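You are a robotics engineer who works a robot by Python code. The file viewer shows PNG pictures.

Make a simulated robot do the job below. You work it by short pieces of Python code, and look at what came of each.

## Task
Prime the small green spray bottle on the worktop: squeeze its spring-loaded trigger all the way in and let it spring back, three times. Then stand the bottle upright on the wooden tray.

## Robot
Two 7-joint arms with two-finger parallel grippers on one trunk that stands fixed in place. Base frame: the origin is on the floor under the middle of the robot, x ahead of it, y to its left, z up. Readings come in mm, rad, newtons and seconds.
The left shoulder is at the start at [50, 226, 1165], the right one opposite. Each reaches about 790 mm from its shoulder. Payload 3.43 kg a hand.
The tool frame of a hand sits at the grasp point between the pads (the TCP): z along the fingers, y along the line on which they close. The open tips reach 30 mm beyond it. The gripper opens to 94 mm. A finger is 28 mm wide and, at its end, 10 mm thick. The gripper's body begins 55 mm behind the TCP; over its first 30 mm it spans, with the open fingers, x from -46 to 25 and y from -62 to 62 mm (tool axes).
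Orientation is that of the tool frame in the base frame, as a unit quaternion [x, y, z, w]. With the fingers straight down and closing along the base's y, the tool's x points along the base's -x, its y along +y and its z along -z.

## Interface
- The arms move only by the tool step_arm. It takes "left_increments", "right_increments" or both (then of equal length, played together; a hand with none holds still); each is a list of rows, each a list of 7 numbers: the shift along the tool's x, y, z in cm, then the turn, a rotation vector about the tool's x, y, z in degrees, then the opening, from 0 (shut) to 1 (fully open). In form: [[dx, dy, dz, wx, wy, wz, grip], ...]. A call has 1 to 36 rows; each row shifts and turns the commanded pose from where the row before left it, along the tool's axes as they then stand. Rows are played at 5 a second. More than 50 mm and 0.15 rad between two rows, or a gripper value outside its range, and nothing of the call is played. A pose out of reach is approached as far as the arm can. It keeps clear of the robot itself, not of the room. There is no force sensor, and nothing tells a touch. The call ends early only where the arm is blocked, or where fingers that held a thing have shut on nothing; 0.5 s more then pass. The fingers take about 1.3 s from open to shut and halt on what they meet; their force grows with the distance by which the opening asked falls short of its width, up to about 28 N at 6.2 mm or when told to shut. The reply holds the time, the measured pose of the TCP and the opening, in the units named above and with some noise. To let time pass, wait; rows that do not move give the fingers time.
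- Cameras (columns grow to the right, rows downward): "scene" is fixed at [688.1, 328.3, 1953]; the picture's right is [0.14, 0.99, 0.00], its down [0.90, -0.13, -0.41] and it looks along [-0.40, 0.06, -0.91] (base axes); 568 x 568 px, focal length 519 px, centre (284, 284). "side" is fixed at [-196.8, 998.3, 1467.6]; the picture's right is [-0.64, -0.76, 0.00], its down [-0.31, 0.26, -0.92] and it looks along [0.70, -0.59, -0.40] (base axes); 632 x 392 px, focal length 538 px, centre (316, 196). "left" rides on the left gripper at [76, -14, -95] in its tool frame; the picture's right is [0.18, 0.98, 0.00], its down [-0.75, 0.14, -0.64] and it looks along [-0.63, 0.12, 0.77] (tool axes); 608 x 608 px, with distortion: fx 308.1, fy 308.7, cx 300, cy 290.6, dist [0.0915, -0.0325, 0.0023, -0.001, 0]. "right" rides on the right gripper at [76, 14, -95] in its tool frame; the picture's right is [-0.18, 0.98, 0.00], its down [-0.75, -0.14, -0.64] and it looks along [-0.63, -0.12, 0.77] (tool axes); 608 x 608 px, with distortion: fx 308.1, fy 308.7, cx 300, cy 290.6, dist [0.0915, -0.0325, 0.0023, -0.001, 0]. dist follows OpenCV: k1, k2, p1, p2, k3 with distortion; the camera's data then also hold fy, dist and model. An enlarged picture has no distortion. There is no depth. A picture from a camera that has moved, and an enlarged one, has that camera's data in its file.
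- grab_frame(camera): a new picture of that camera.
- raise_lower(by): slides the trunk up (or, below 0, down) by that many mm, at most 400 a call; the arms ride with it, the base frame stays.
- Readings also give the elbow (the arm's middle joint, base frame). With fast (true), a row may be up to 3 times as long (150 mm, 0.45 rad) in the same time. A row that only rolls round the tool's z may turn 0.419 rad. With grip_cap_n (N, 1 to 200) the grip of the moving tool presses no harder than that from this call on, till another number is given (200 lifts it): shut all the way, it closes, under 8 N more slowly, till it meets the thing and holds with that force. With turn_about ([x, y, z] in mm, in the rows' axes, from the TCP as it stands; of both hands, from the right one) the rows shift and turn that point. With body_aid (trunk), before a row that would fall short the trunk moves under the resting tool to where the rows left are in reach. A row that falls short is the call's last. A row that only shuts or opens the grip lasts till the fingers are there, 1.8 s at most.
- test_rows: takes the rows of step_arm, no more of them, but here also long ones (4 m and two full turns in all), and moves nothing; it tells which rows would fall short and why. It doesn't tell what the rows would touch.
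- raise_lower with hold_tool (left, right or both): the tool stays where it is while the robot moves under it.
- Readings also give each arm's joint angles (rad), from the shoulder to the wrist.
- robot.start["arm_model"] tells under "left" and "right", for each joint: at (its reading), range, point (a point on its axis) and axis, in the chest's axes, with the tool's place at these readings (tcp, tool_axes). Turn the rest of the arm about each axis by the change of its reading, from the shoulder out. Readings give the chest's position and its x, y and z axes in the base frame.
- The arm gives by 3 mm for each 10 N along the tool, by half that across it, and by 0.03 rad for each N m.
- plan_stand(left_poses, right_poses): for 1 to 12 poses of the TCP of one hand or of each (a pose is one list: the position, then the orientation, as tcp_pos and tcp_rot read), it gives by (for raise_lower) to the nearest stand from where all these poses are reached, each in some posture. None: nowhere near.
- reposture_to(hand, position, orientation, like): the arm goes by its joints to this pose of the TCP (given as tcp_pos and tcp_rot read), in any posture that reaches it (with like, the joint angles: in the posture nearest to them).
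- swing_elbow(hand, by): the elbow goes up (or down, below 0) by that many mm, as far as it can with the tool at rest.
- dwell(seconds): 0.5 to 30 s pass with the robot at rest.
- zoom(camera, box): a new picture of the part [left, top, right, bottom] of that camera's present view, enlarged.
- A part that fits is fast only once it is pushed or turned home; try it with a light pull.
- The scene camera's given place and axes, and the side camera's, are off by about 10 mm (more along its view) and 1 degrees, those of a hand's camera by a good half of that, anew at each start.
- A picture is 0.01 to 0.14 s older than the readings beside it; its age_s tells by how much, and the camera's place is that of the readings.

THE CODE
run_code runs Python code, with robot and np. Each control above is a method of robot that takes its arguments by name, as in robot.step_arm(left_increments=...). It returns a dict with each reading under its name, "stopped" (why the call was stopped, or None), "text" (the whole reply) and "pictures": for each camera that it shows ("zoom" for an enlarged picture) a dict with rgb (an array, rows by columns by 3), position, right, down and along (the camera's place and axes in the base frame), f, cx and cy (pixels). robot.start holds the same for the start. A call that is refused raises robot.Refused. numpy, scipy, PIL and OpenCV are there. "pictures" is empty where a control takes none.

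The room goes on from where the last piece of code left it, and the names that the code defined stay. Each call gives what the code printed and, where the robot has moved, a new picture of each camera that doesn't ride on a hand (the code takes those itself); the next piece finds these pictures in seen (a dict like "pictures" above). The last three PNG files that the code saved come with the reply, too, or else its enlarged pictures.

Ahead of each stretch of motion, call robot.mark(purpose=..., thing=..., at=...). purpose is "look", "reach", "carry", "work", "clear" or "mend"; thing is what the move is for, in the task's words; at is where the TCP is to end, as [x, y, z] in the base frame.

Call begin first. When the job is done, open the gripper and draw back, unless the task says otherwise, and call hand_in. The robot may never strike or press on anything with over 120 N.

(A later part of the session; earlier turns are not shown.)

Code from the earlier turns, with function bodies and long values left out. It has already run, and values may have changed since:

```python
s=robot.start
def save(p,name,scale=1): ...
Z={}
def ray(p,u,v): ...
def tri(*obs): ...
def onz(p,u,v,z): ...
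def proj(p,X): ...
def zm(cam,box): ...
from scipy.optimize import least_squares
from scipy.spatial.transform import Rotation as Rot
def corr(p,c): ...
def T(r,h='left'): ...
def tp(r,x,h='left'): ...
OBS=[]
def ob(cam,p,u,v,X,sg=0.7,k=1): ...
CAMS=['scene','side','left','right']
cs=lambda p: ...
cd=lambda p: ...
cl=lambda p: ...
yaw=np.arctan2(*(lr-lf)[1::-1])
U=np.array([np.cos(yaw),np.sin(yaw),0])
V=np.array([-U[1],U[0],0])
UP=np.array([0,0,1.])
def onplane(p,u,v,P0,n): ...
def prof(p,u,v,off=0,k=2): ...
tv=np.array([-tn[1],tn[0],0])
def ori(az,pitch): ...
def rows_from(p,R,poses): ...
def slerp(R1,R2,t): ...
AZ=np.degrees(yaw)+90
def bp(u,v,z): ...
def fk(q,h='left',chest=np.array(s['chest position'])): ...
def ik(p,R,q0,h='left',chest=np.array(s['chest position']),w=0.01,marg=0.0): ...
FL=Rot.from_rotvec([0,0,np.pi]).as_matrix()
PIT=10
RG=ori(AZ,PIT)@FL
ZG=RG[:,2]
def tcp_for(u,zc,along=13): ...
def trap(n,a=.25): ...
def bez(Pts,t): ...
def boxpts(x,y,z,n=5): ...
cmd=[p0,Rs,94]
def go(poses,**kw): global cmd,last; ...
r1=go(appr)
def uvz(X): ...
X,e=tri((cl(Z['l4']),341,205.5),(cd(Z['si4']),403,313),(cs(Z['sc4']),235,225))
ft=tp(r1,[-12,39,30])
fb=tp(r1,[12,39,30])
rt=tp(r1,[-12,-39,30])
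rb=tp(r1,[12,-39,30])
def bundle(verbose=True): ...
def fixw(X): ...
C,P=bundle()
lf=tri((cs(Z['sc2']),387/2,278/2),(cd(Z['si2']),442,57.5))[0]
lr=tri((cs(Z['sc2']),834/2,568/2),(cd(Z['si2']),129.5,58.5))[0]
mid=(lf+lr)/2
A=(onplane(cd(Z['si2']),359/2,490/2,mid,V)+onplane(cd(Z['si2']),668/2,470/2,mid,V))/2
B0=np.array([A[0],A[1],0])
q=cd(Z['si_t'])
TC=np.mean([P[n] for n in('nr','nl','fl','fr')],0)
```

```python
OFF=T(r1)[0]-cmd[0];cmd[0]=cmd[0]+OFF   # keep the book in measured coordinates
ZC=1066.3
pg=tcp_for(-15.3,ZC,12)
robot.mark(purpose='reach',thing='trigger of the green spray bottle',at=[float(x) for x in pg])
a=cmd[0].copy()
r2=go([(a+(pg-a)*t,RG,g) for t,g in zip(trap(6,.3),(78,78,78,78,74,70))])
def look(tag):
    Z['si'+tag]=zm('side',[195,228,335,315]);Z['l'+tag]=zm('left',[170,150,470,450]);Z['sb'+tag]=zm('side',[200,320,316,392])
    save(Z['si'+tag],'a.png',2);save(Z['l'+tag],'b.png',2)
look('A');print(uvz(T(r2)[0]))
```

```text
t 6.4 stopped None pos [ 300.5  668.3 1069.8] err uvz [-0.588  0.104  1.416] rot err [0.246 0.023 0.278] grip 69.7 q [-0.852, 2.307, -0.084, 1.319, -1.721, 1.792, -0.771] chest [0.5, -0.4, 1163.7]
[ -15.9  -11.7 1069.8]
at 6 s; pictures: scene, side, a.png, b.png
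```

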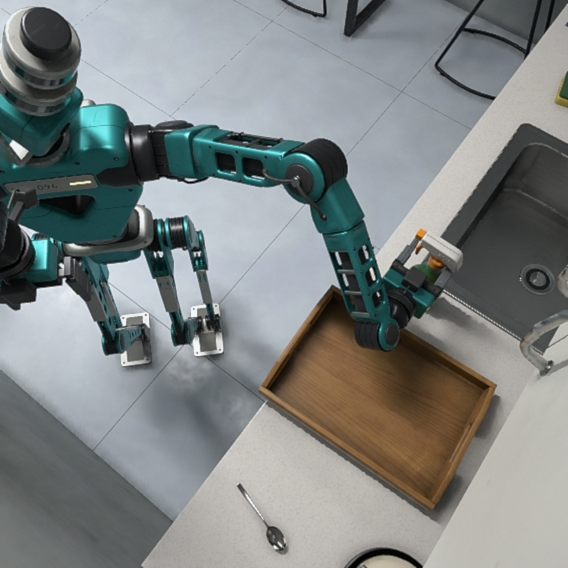

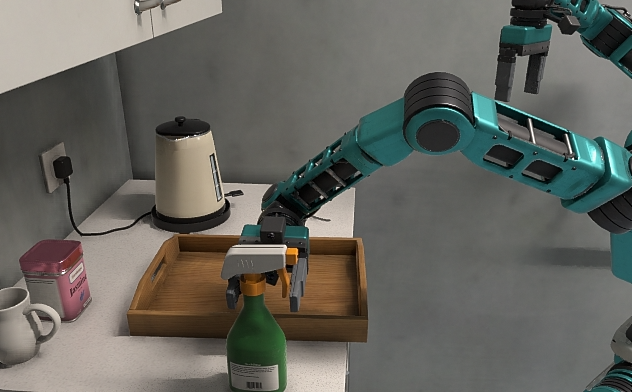

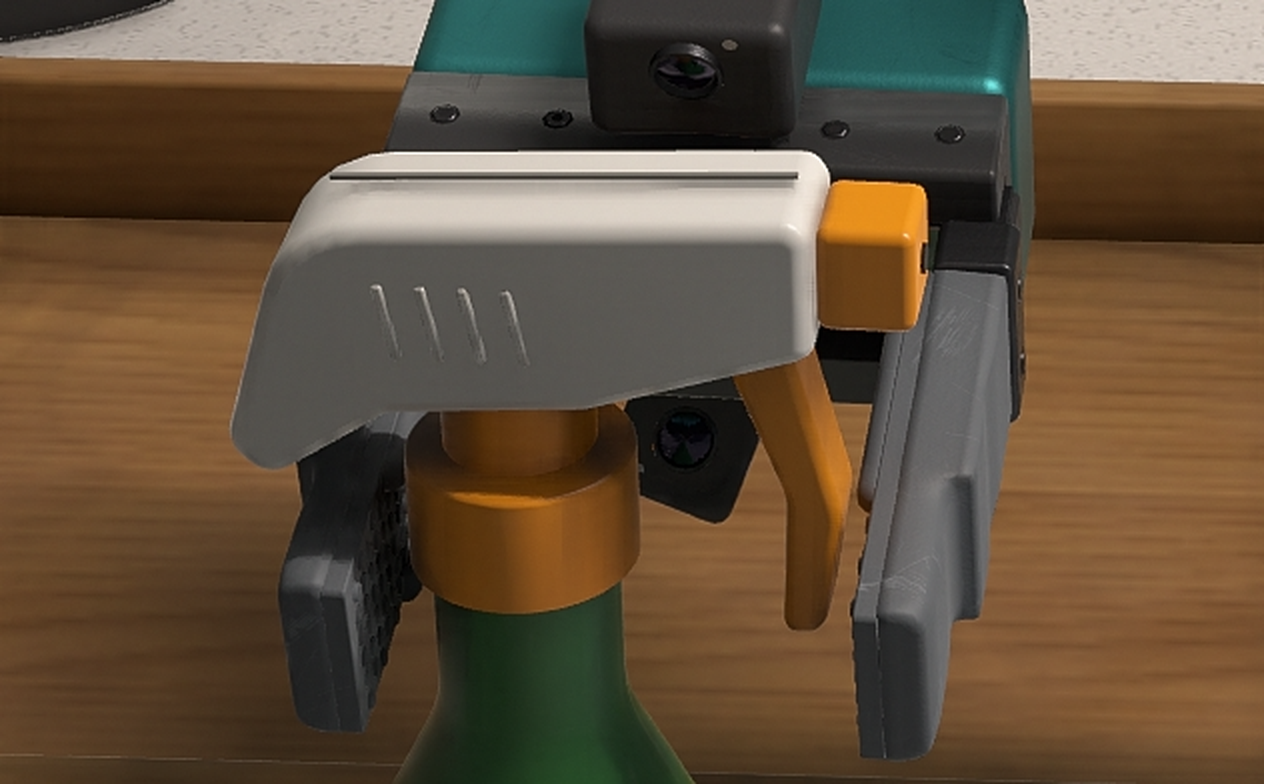

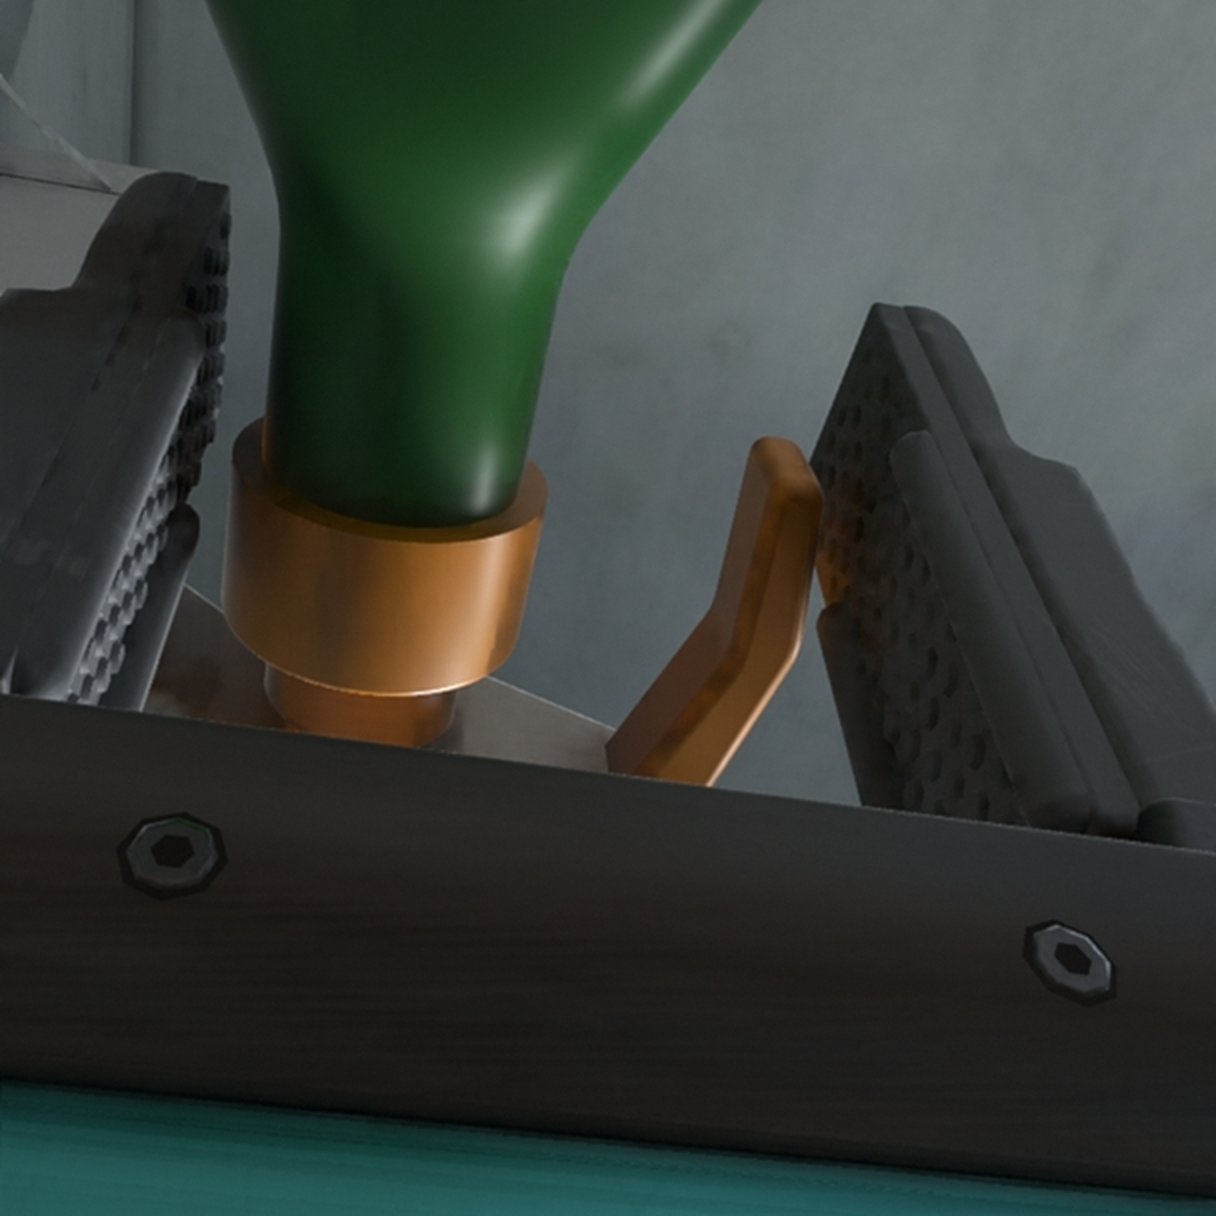

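```python
pg=cmd[0]+U*0.5-UP*1.0
robot.mark(purpose='work',thing='trigger of the green spray bottle',at=[float(x) for x in pg+U*7])
r3=go([(pg,RG,64),(pg+U*1.0,RG,59.5),(pg+U*2.8,RG,55),(pg+U*4.6,RG,50.5)])
look('B');print(uvz(T(r3)[0]));save(Z['sbB'],'c.png',2)
```

```text
t 7.6 stopped None pos [ 305.2  672.6 1068.9] err uvz [ 0.675 -0.199  1.516] rot err [0.014 0.007 0.001] grip 54.0 q [-0.88, 2.311, -0.07, 1.281, -1.717, 1.784, -0.784] chest [0.5, -0.4, 1163.8]
[  -9.5  -12.  1068.9]
at 8 s; pictures: scene, side, a.png, b.png, c.png
```

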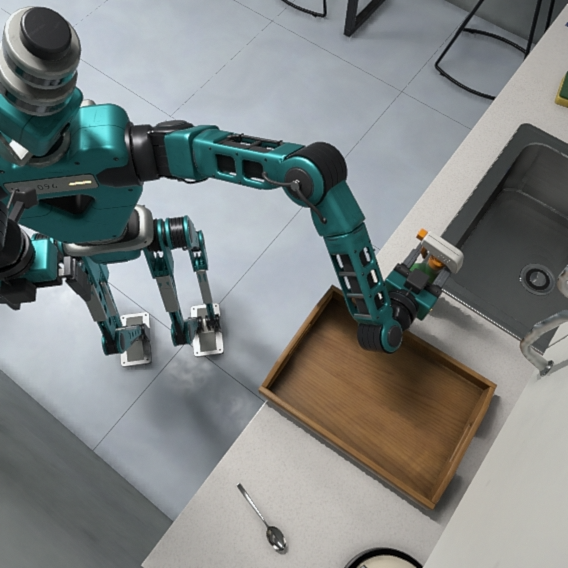

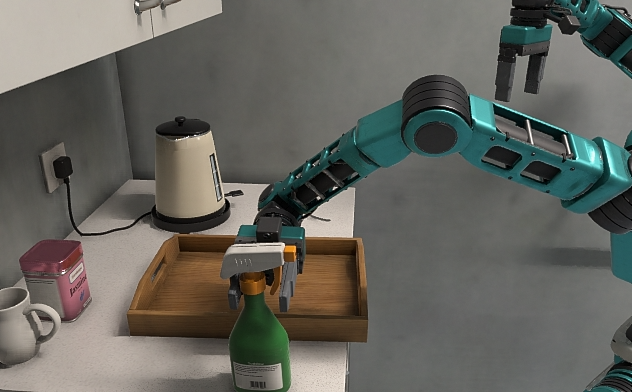

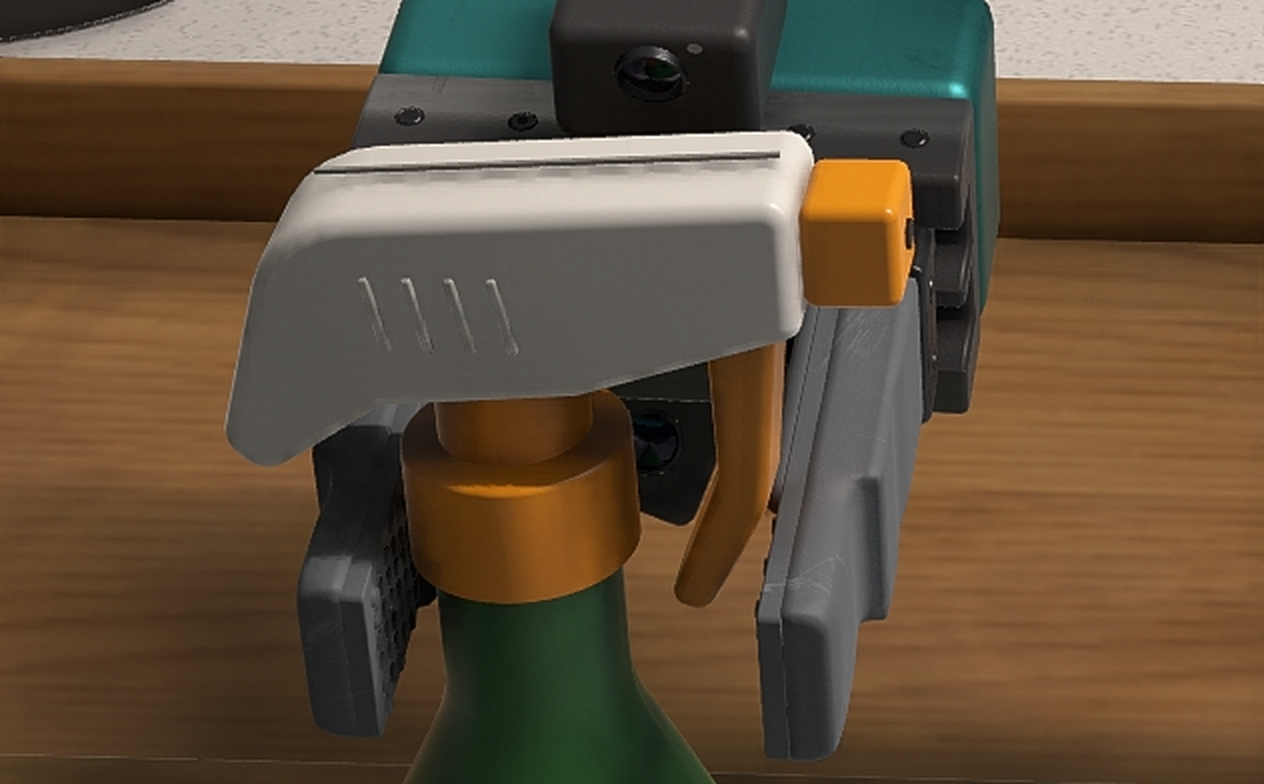

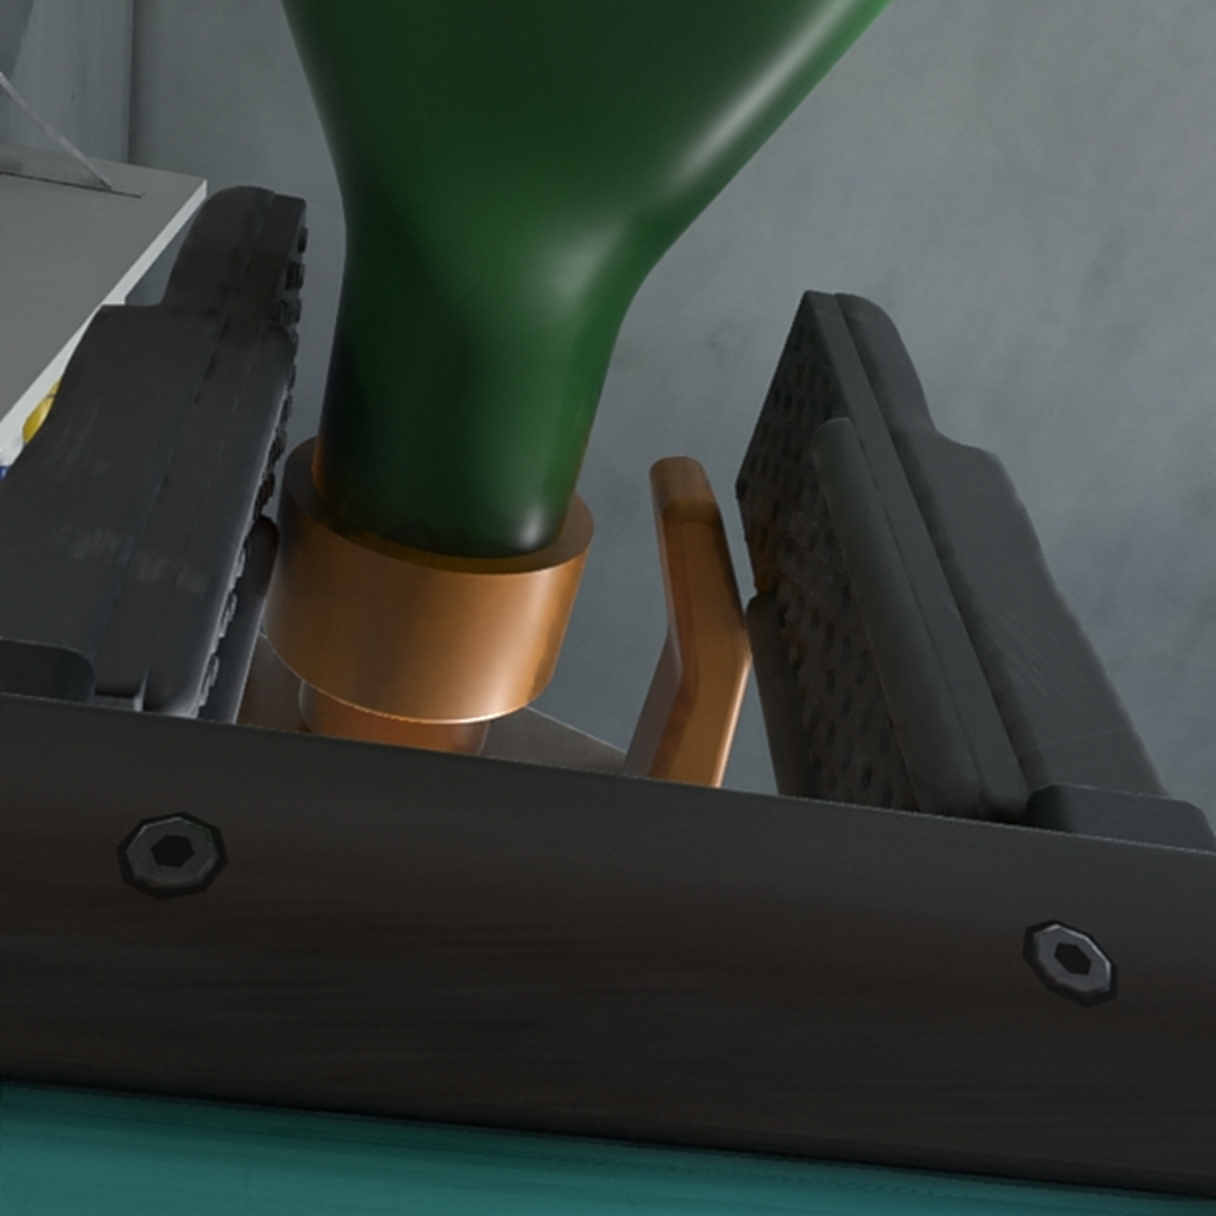

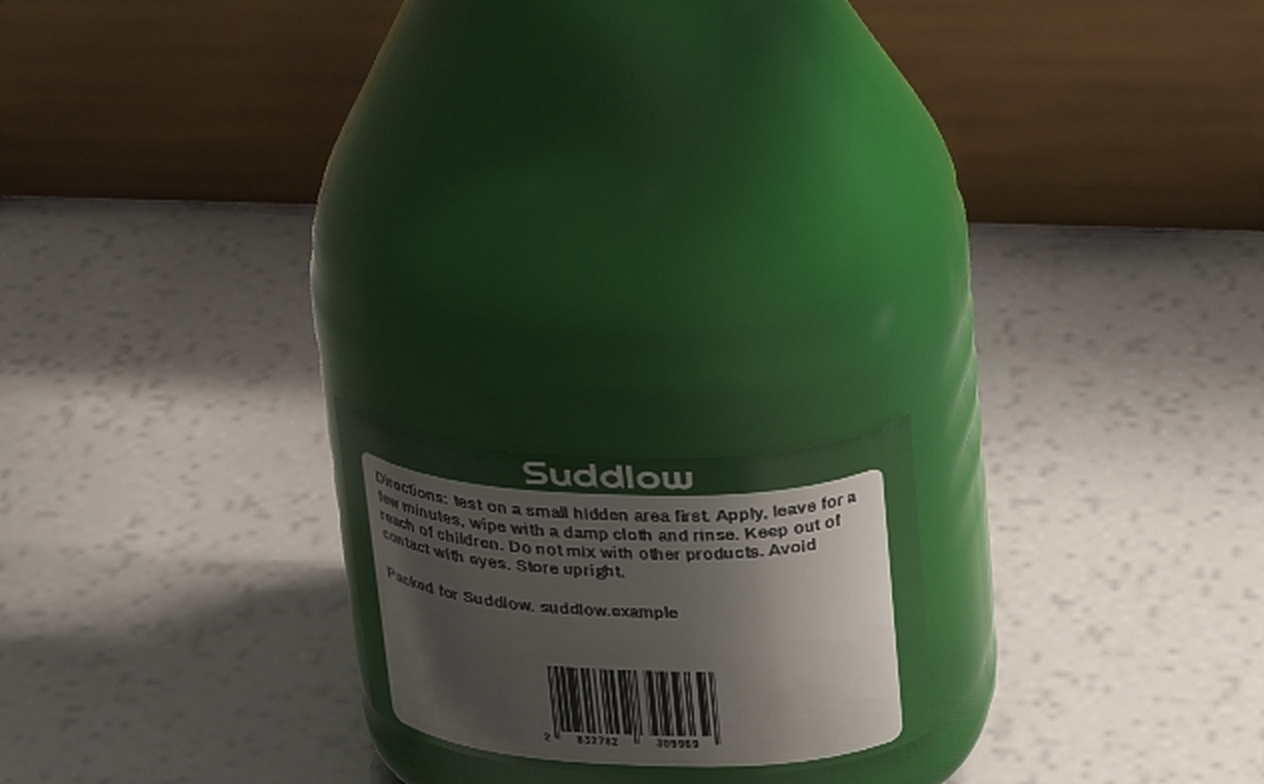

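```python
r4=go([(pg+U*5.0,RG,46),(pg+U*5.3,RG,41),(pg+U*5.3,RG,36)])
look('C');print(uvz(T(r4)[0]));save(Z['sbC'],'c.png',2)
```

```text
t 8.4 stopped None pos [ 305.4  672.6 1068.8] err uvz [ 0.116 -0.341  1.416] rot err [ 0.223 -0.04  -0.313] grip 53.3 q [-0.88, 2.311, -0.07, 1.281, -1.717, 1.784, -0.778] chest [0.6, -0.3, 1163.7]
[  -9.4  -12.2 1068.8]
at 8 s; pictures: scene, side, a.png, b.png, c.png
```

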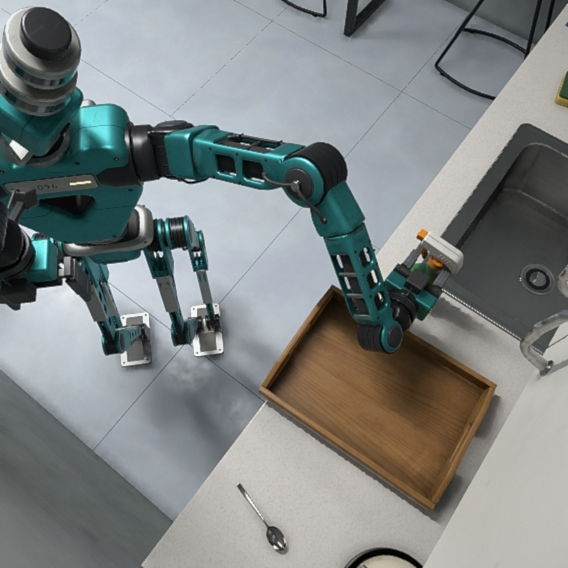

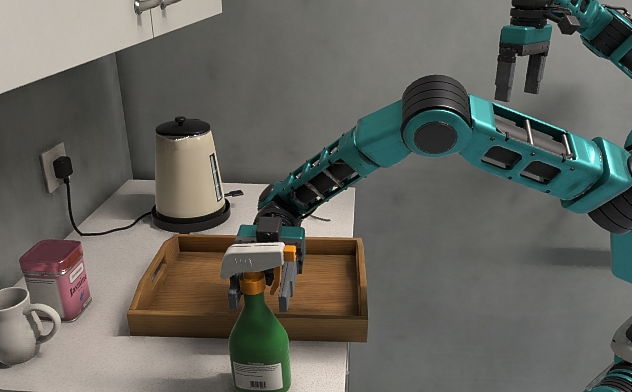

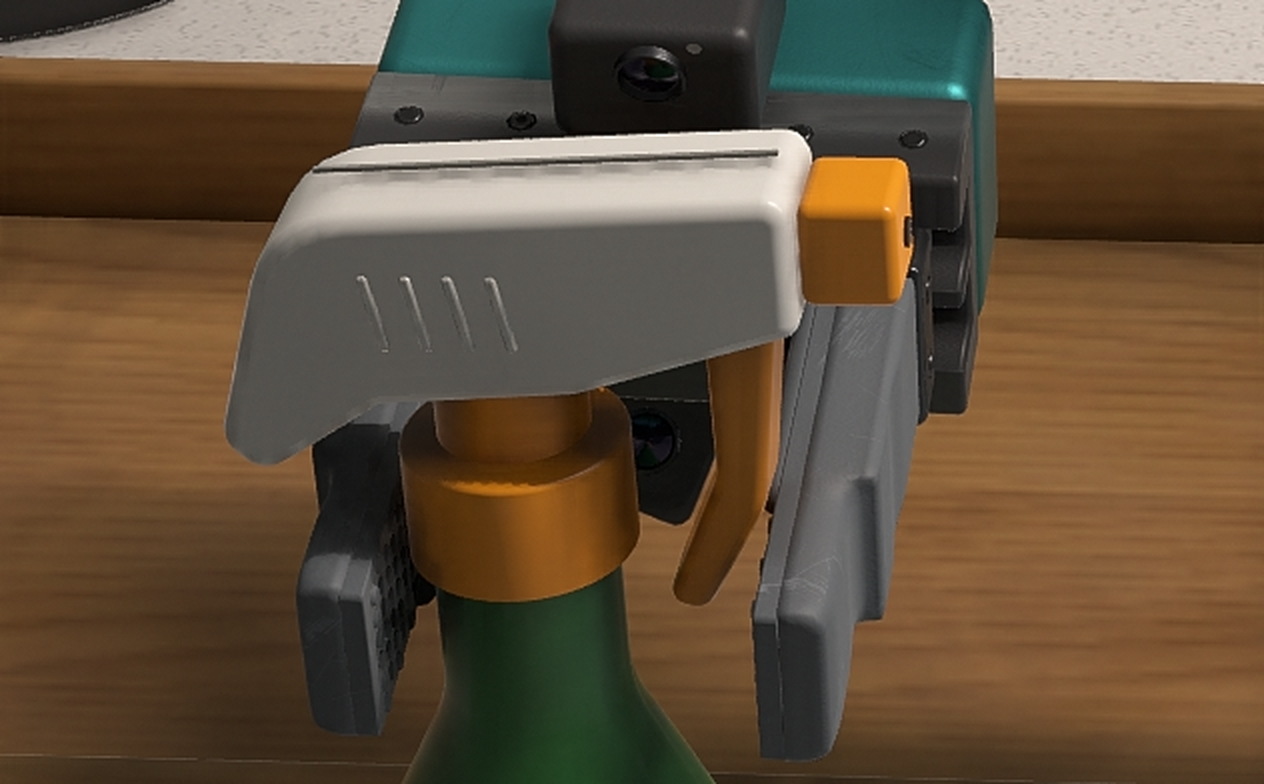

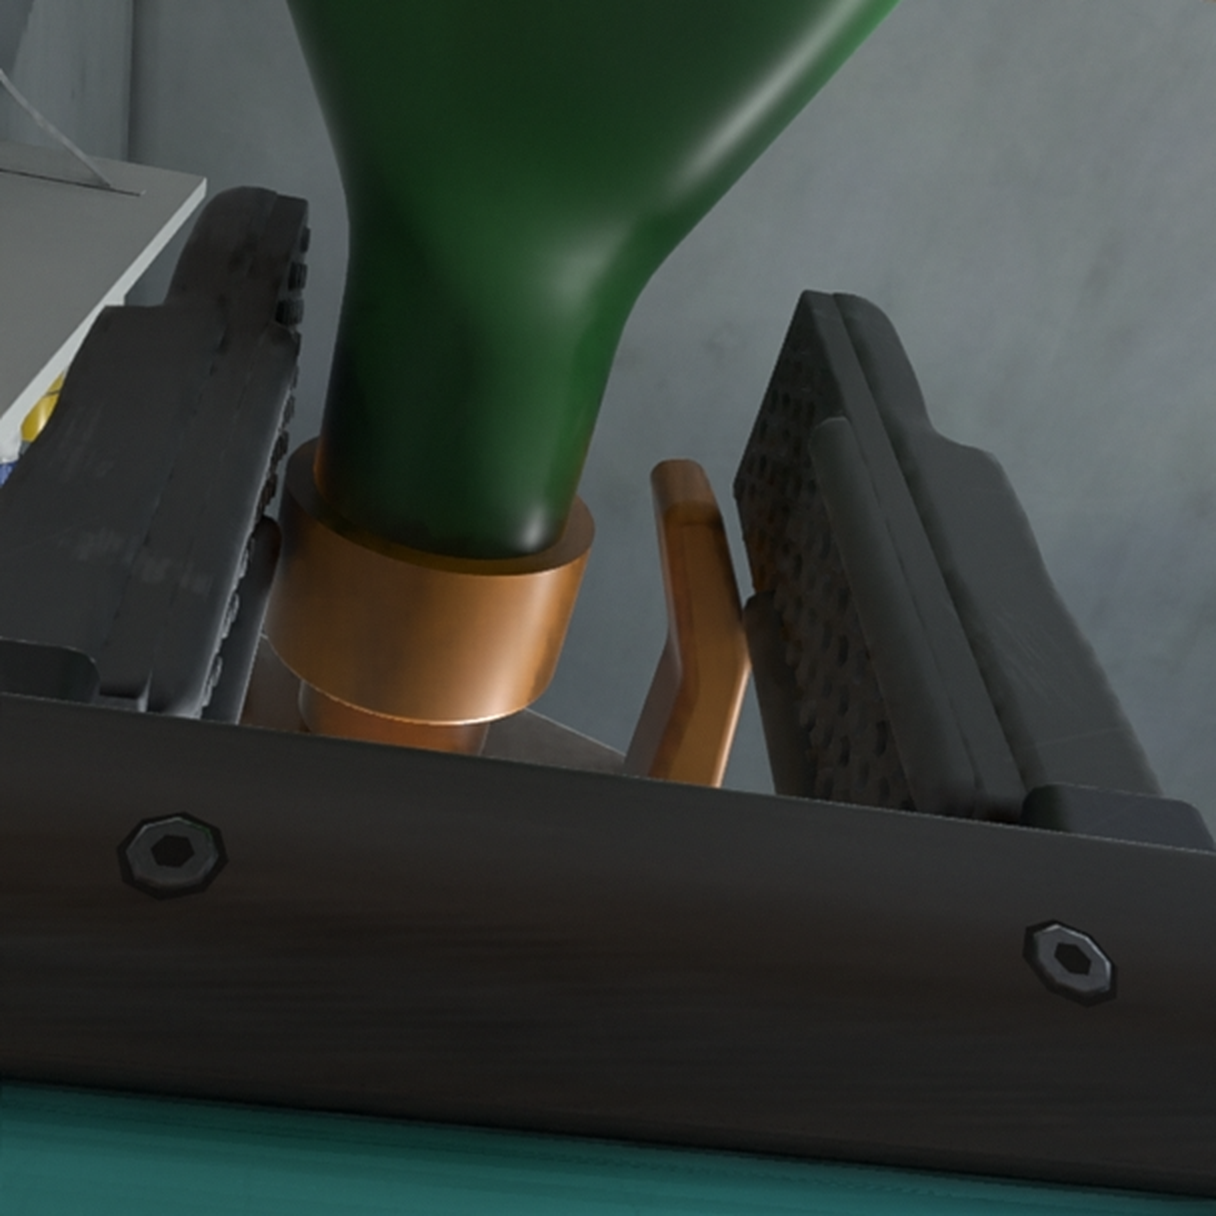

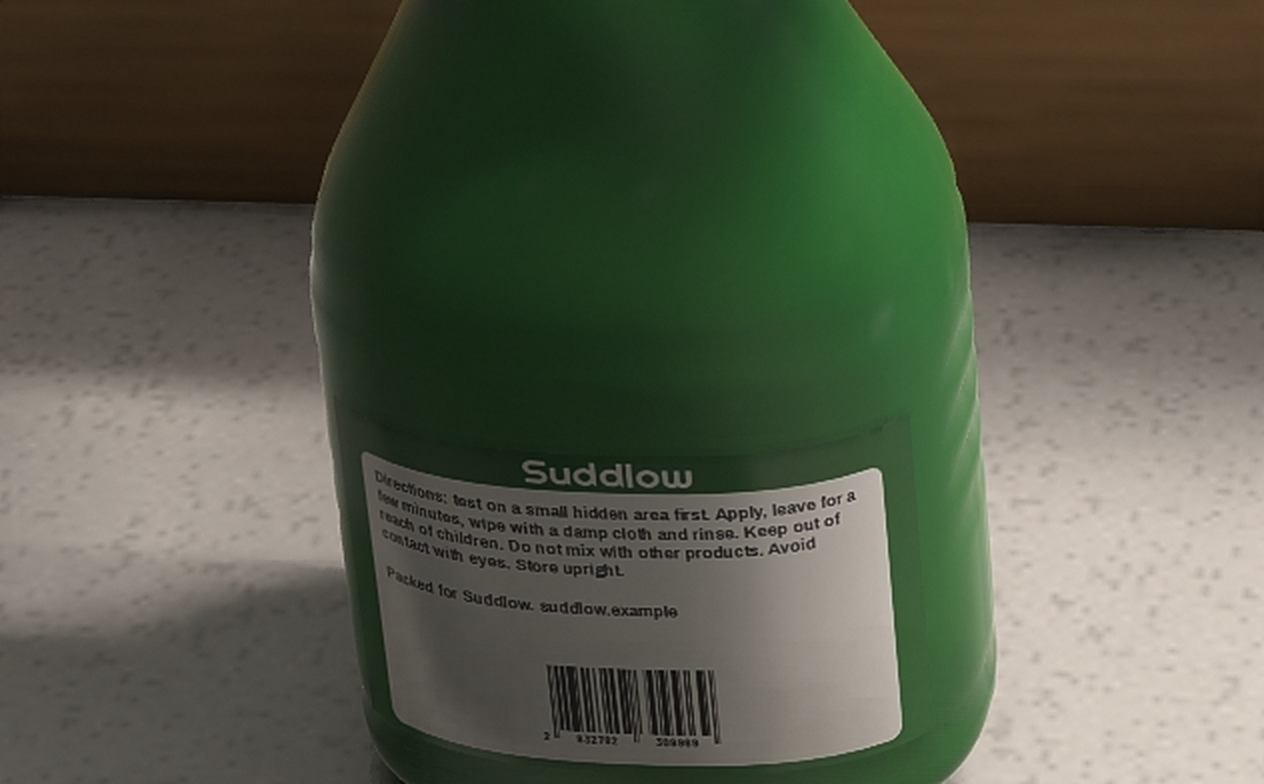

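```python
robot.mark(purpose='work',thing='trigger of the green spray bottle',at=[float(x) for x in pg-U*6])
r5=go([(pg+U*d,RG,g) for d,g in [(5.2,50.5),(3,55),(-1,59.5),(-4.5,64),(-6,71)]])
look('D');print(uvz(T(r5)[0]));save(Z['sbD'],'c.png',2)
```

```text
t 9.9 stopped None pos [ 298.2  665.  1068.2] err uvz [ 0.95  -0.59   0.816] rot err [0.082 0.035 0.082] grip 71.5 q [-0.836, 2.288, -0.072, 1.346, -1.742, 1.815, -0.75] chest [0.5, -0.2, 1164.0]
[ -19.8  -12.4 1068.2]
at 10 s; pictures: scene, side, a.png, b.png, c.png
```

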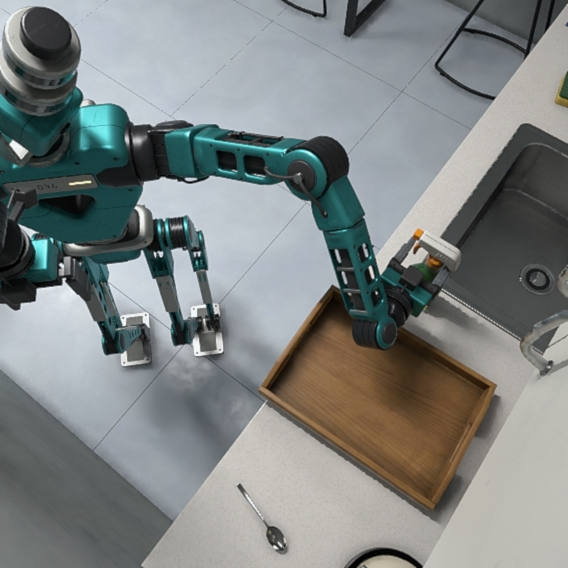

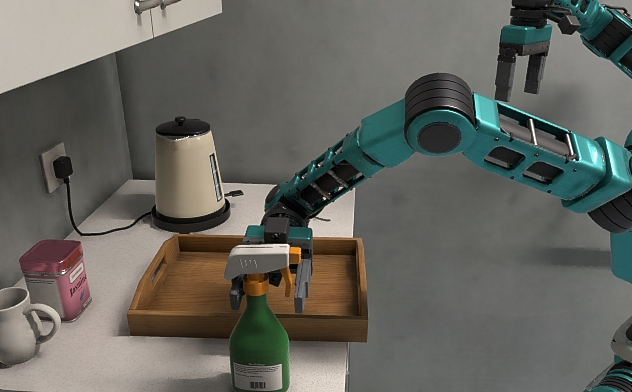

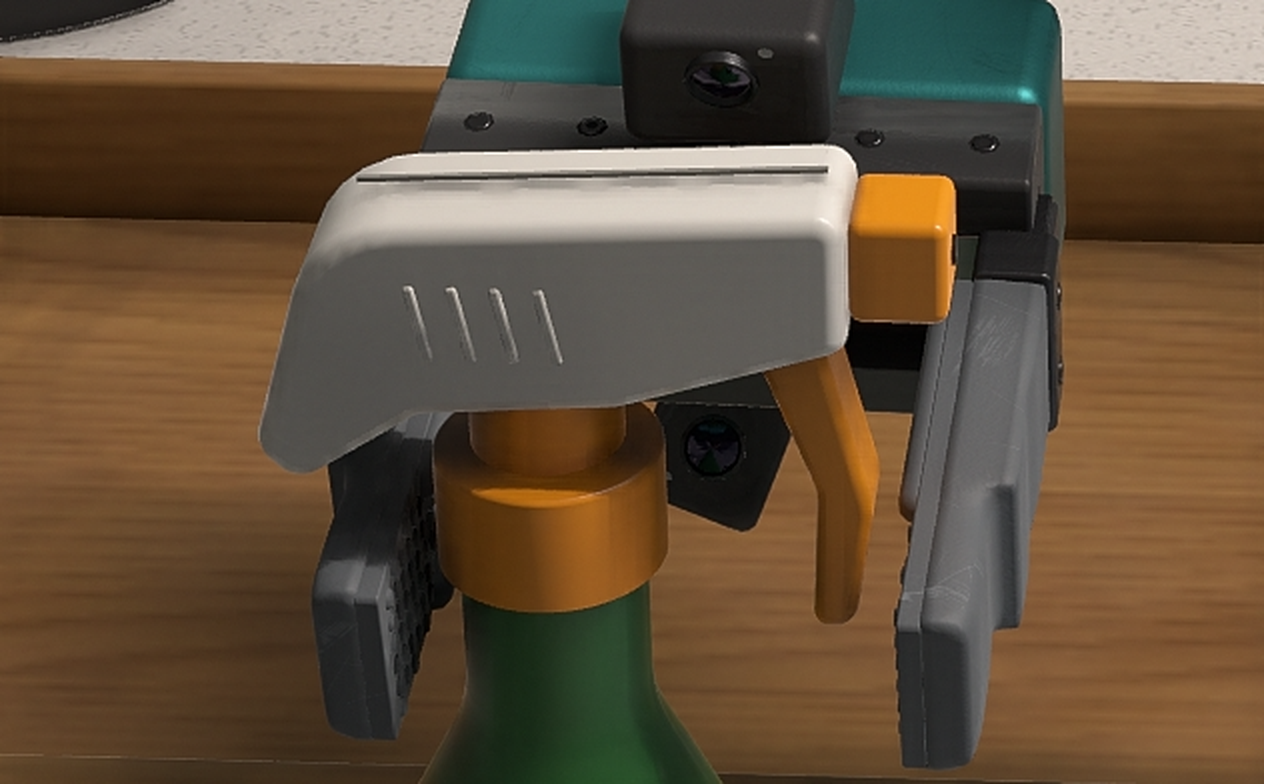

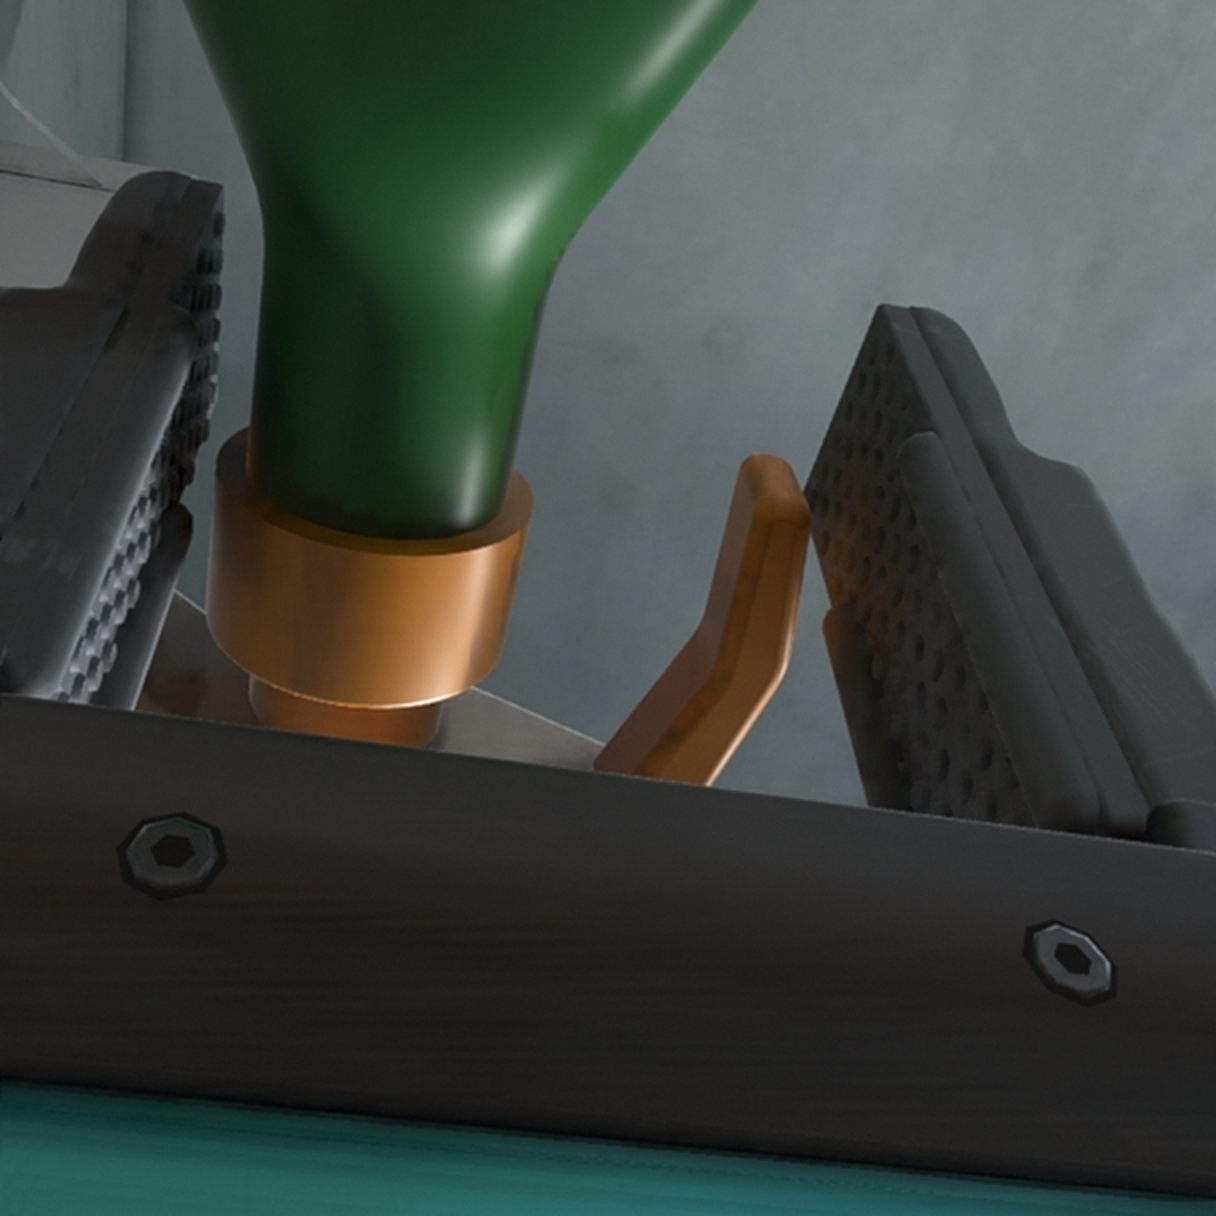

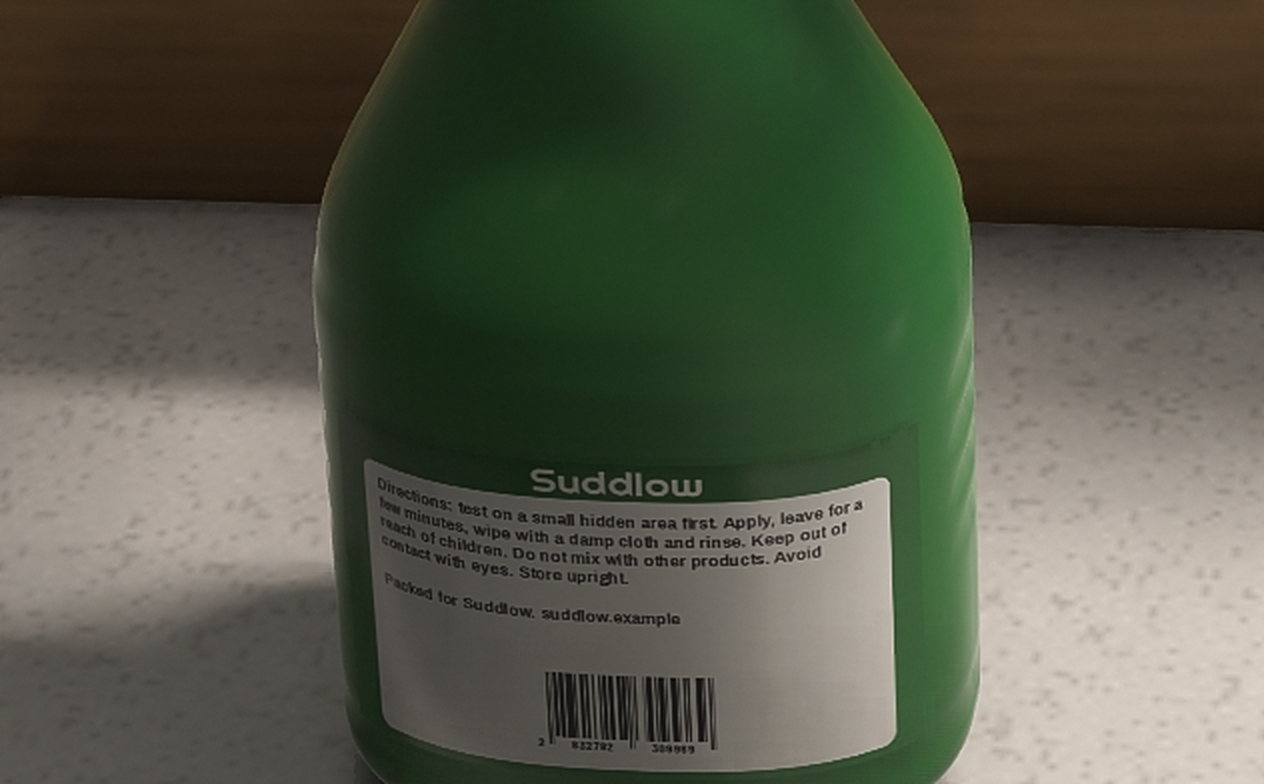

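```python
U0=U.copy();V0=V.copy();B00=B0.copy();yaw0=yaw
def head(p,f,r):
    return onz(cd(p),f[0]/2,f[1]/2,lf[2]),onz(cd(p),r[0]/2,r[1]/2,lr[2])
f0,r0=head(Z['siA'],(798,175),(331,177))
def update(p,f,r):
    global U,V,B0,yaw,AZ,RG,ZG
    f1,r1_=head(p,f,r)
    dy=np.arctan2(*(r1_-f1)[1::-1])-np.arctan2(*(r0-f0)[1::-1])
    k=41.3/66;sh=(f1+(r1_-f1)*k)-(f0+(r0-f0)*k);sh[2]=0
    yaw=yaw0+dy;U=np.array([np.cos(yaw),np.sin(yaw),0]);V=np.array([-U[1],U[0],0]);B0=B00+sh
    AZ=np.degrees(yaw)+90;RG=ori(AZ,PIT)@FL;ZG=RG[:,2]
    print('dyaw',np.degrees(dy),'shift',sh@U0,sh@V0)
update(Z['siD'],(829,168),(357,179))
print(uvz(T(r5)[0]))
def stroke(k,g):  # k: share of the trigger's travel
    p=tcp_for(-15.5,ZC)+U*4.6*k-UP*1.0*k
    return (p,Rot.from_rotvec(-V*np.radians(2.0*k)).as_matrix()@RG,g)
print('front finger dz',(stroke(1,0)[1]@[0,27,0])[2])
robot.mark(purpose='work',thing='trigger of the green spray bottle',at=[float(x) for x in stroke(1,0)[0]])
SQ=[(0,67.5),(0,64),(.15,59.5),(.55,55),(.9,50.5),(1,44),(1,38)]
assert (stroke(1,0)[1]@[0,27,0])[2]<0
r6=go([stroke(*a) for a in SQ])
look('E');print(uvz(T(r6)[0]));save(Z['sbE'],'c.png',2)
```

```text
dyaw 2.196072851136775 shift -3.8559197315531373 -0.7279228236742761
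[ -16.4  -11.1 1068.2]
front finger dz -0.9422864109675295
t 11.4 stopped None pos [ 303.7  668.3 1068.8] err uvz [ 0.623 -0.069  1.243] rot err [-0.07   0.141 -0.139] grip 52.6 q [-0.894, 2.299, -0.038, 1.262, -1.71, 1.822, -0.745] chest [0.6, -0.4, 1164.0]
[ -10.3  -12.9 1068.8]
at 11 s; pictures: scene, side, a.png, b.png, c.png
```

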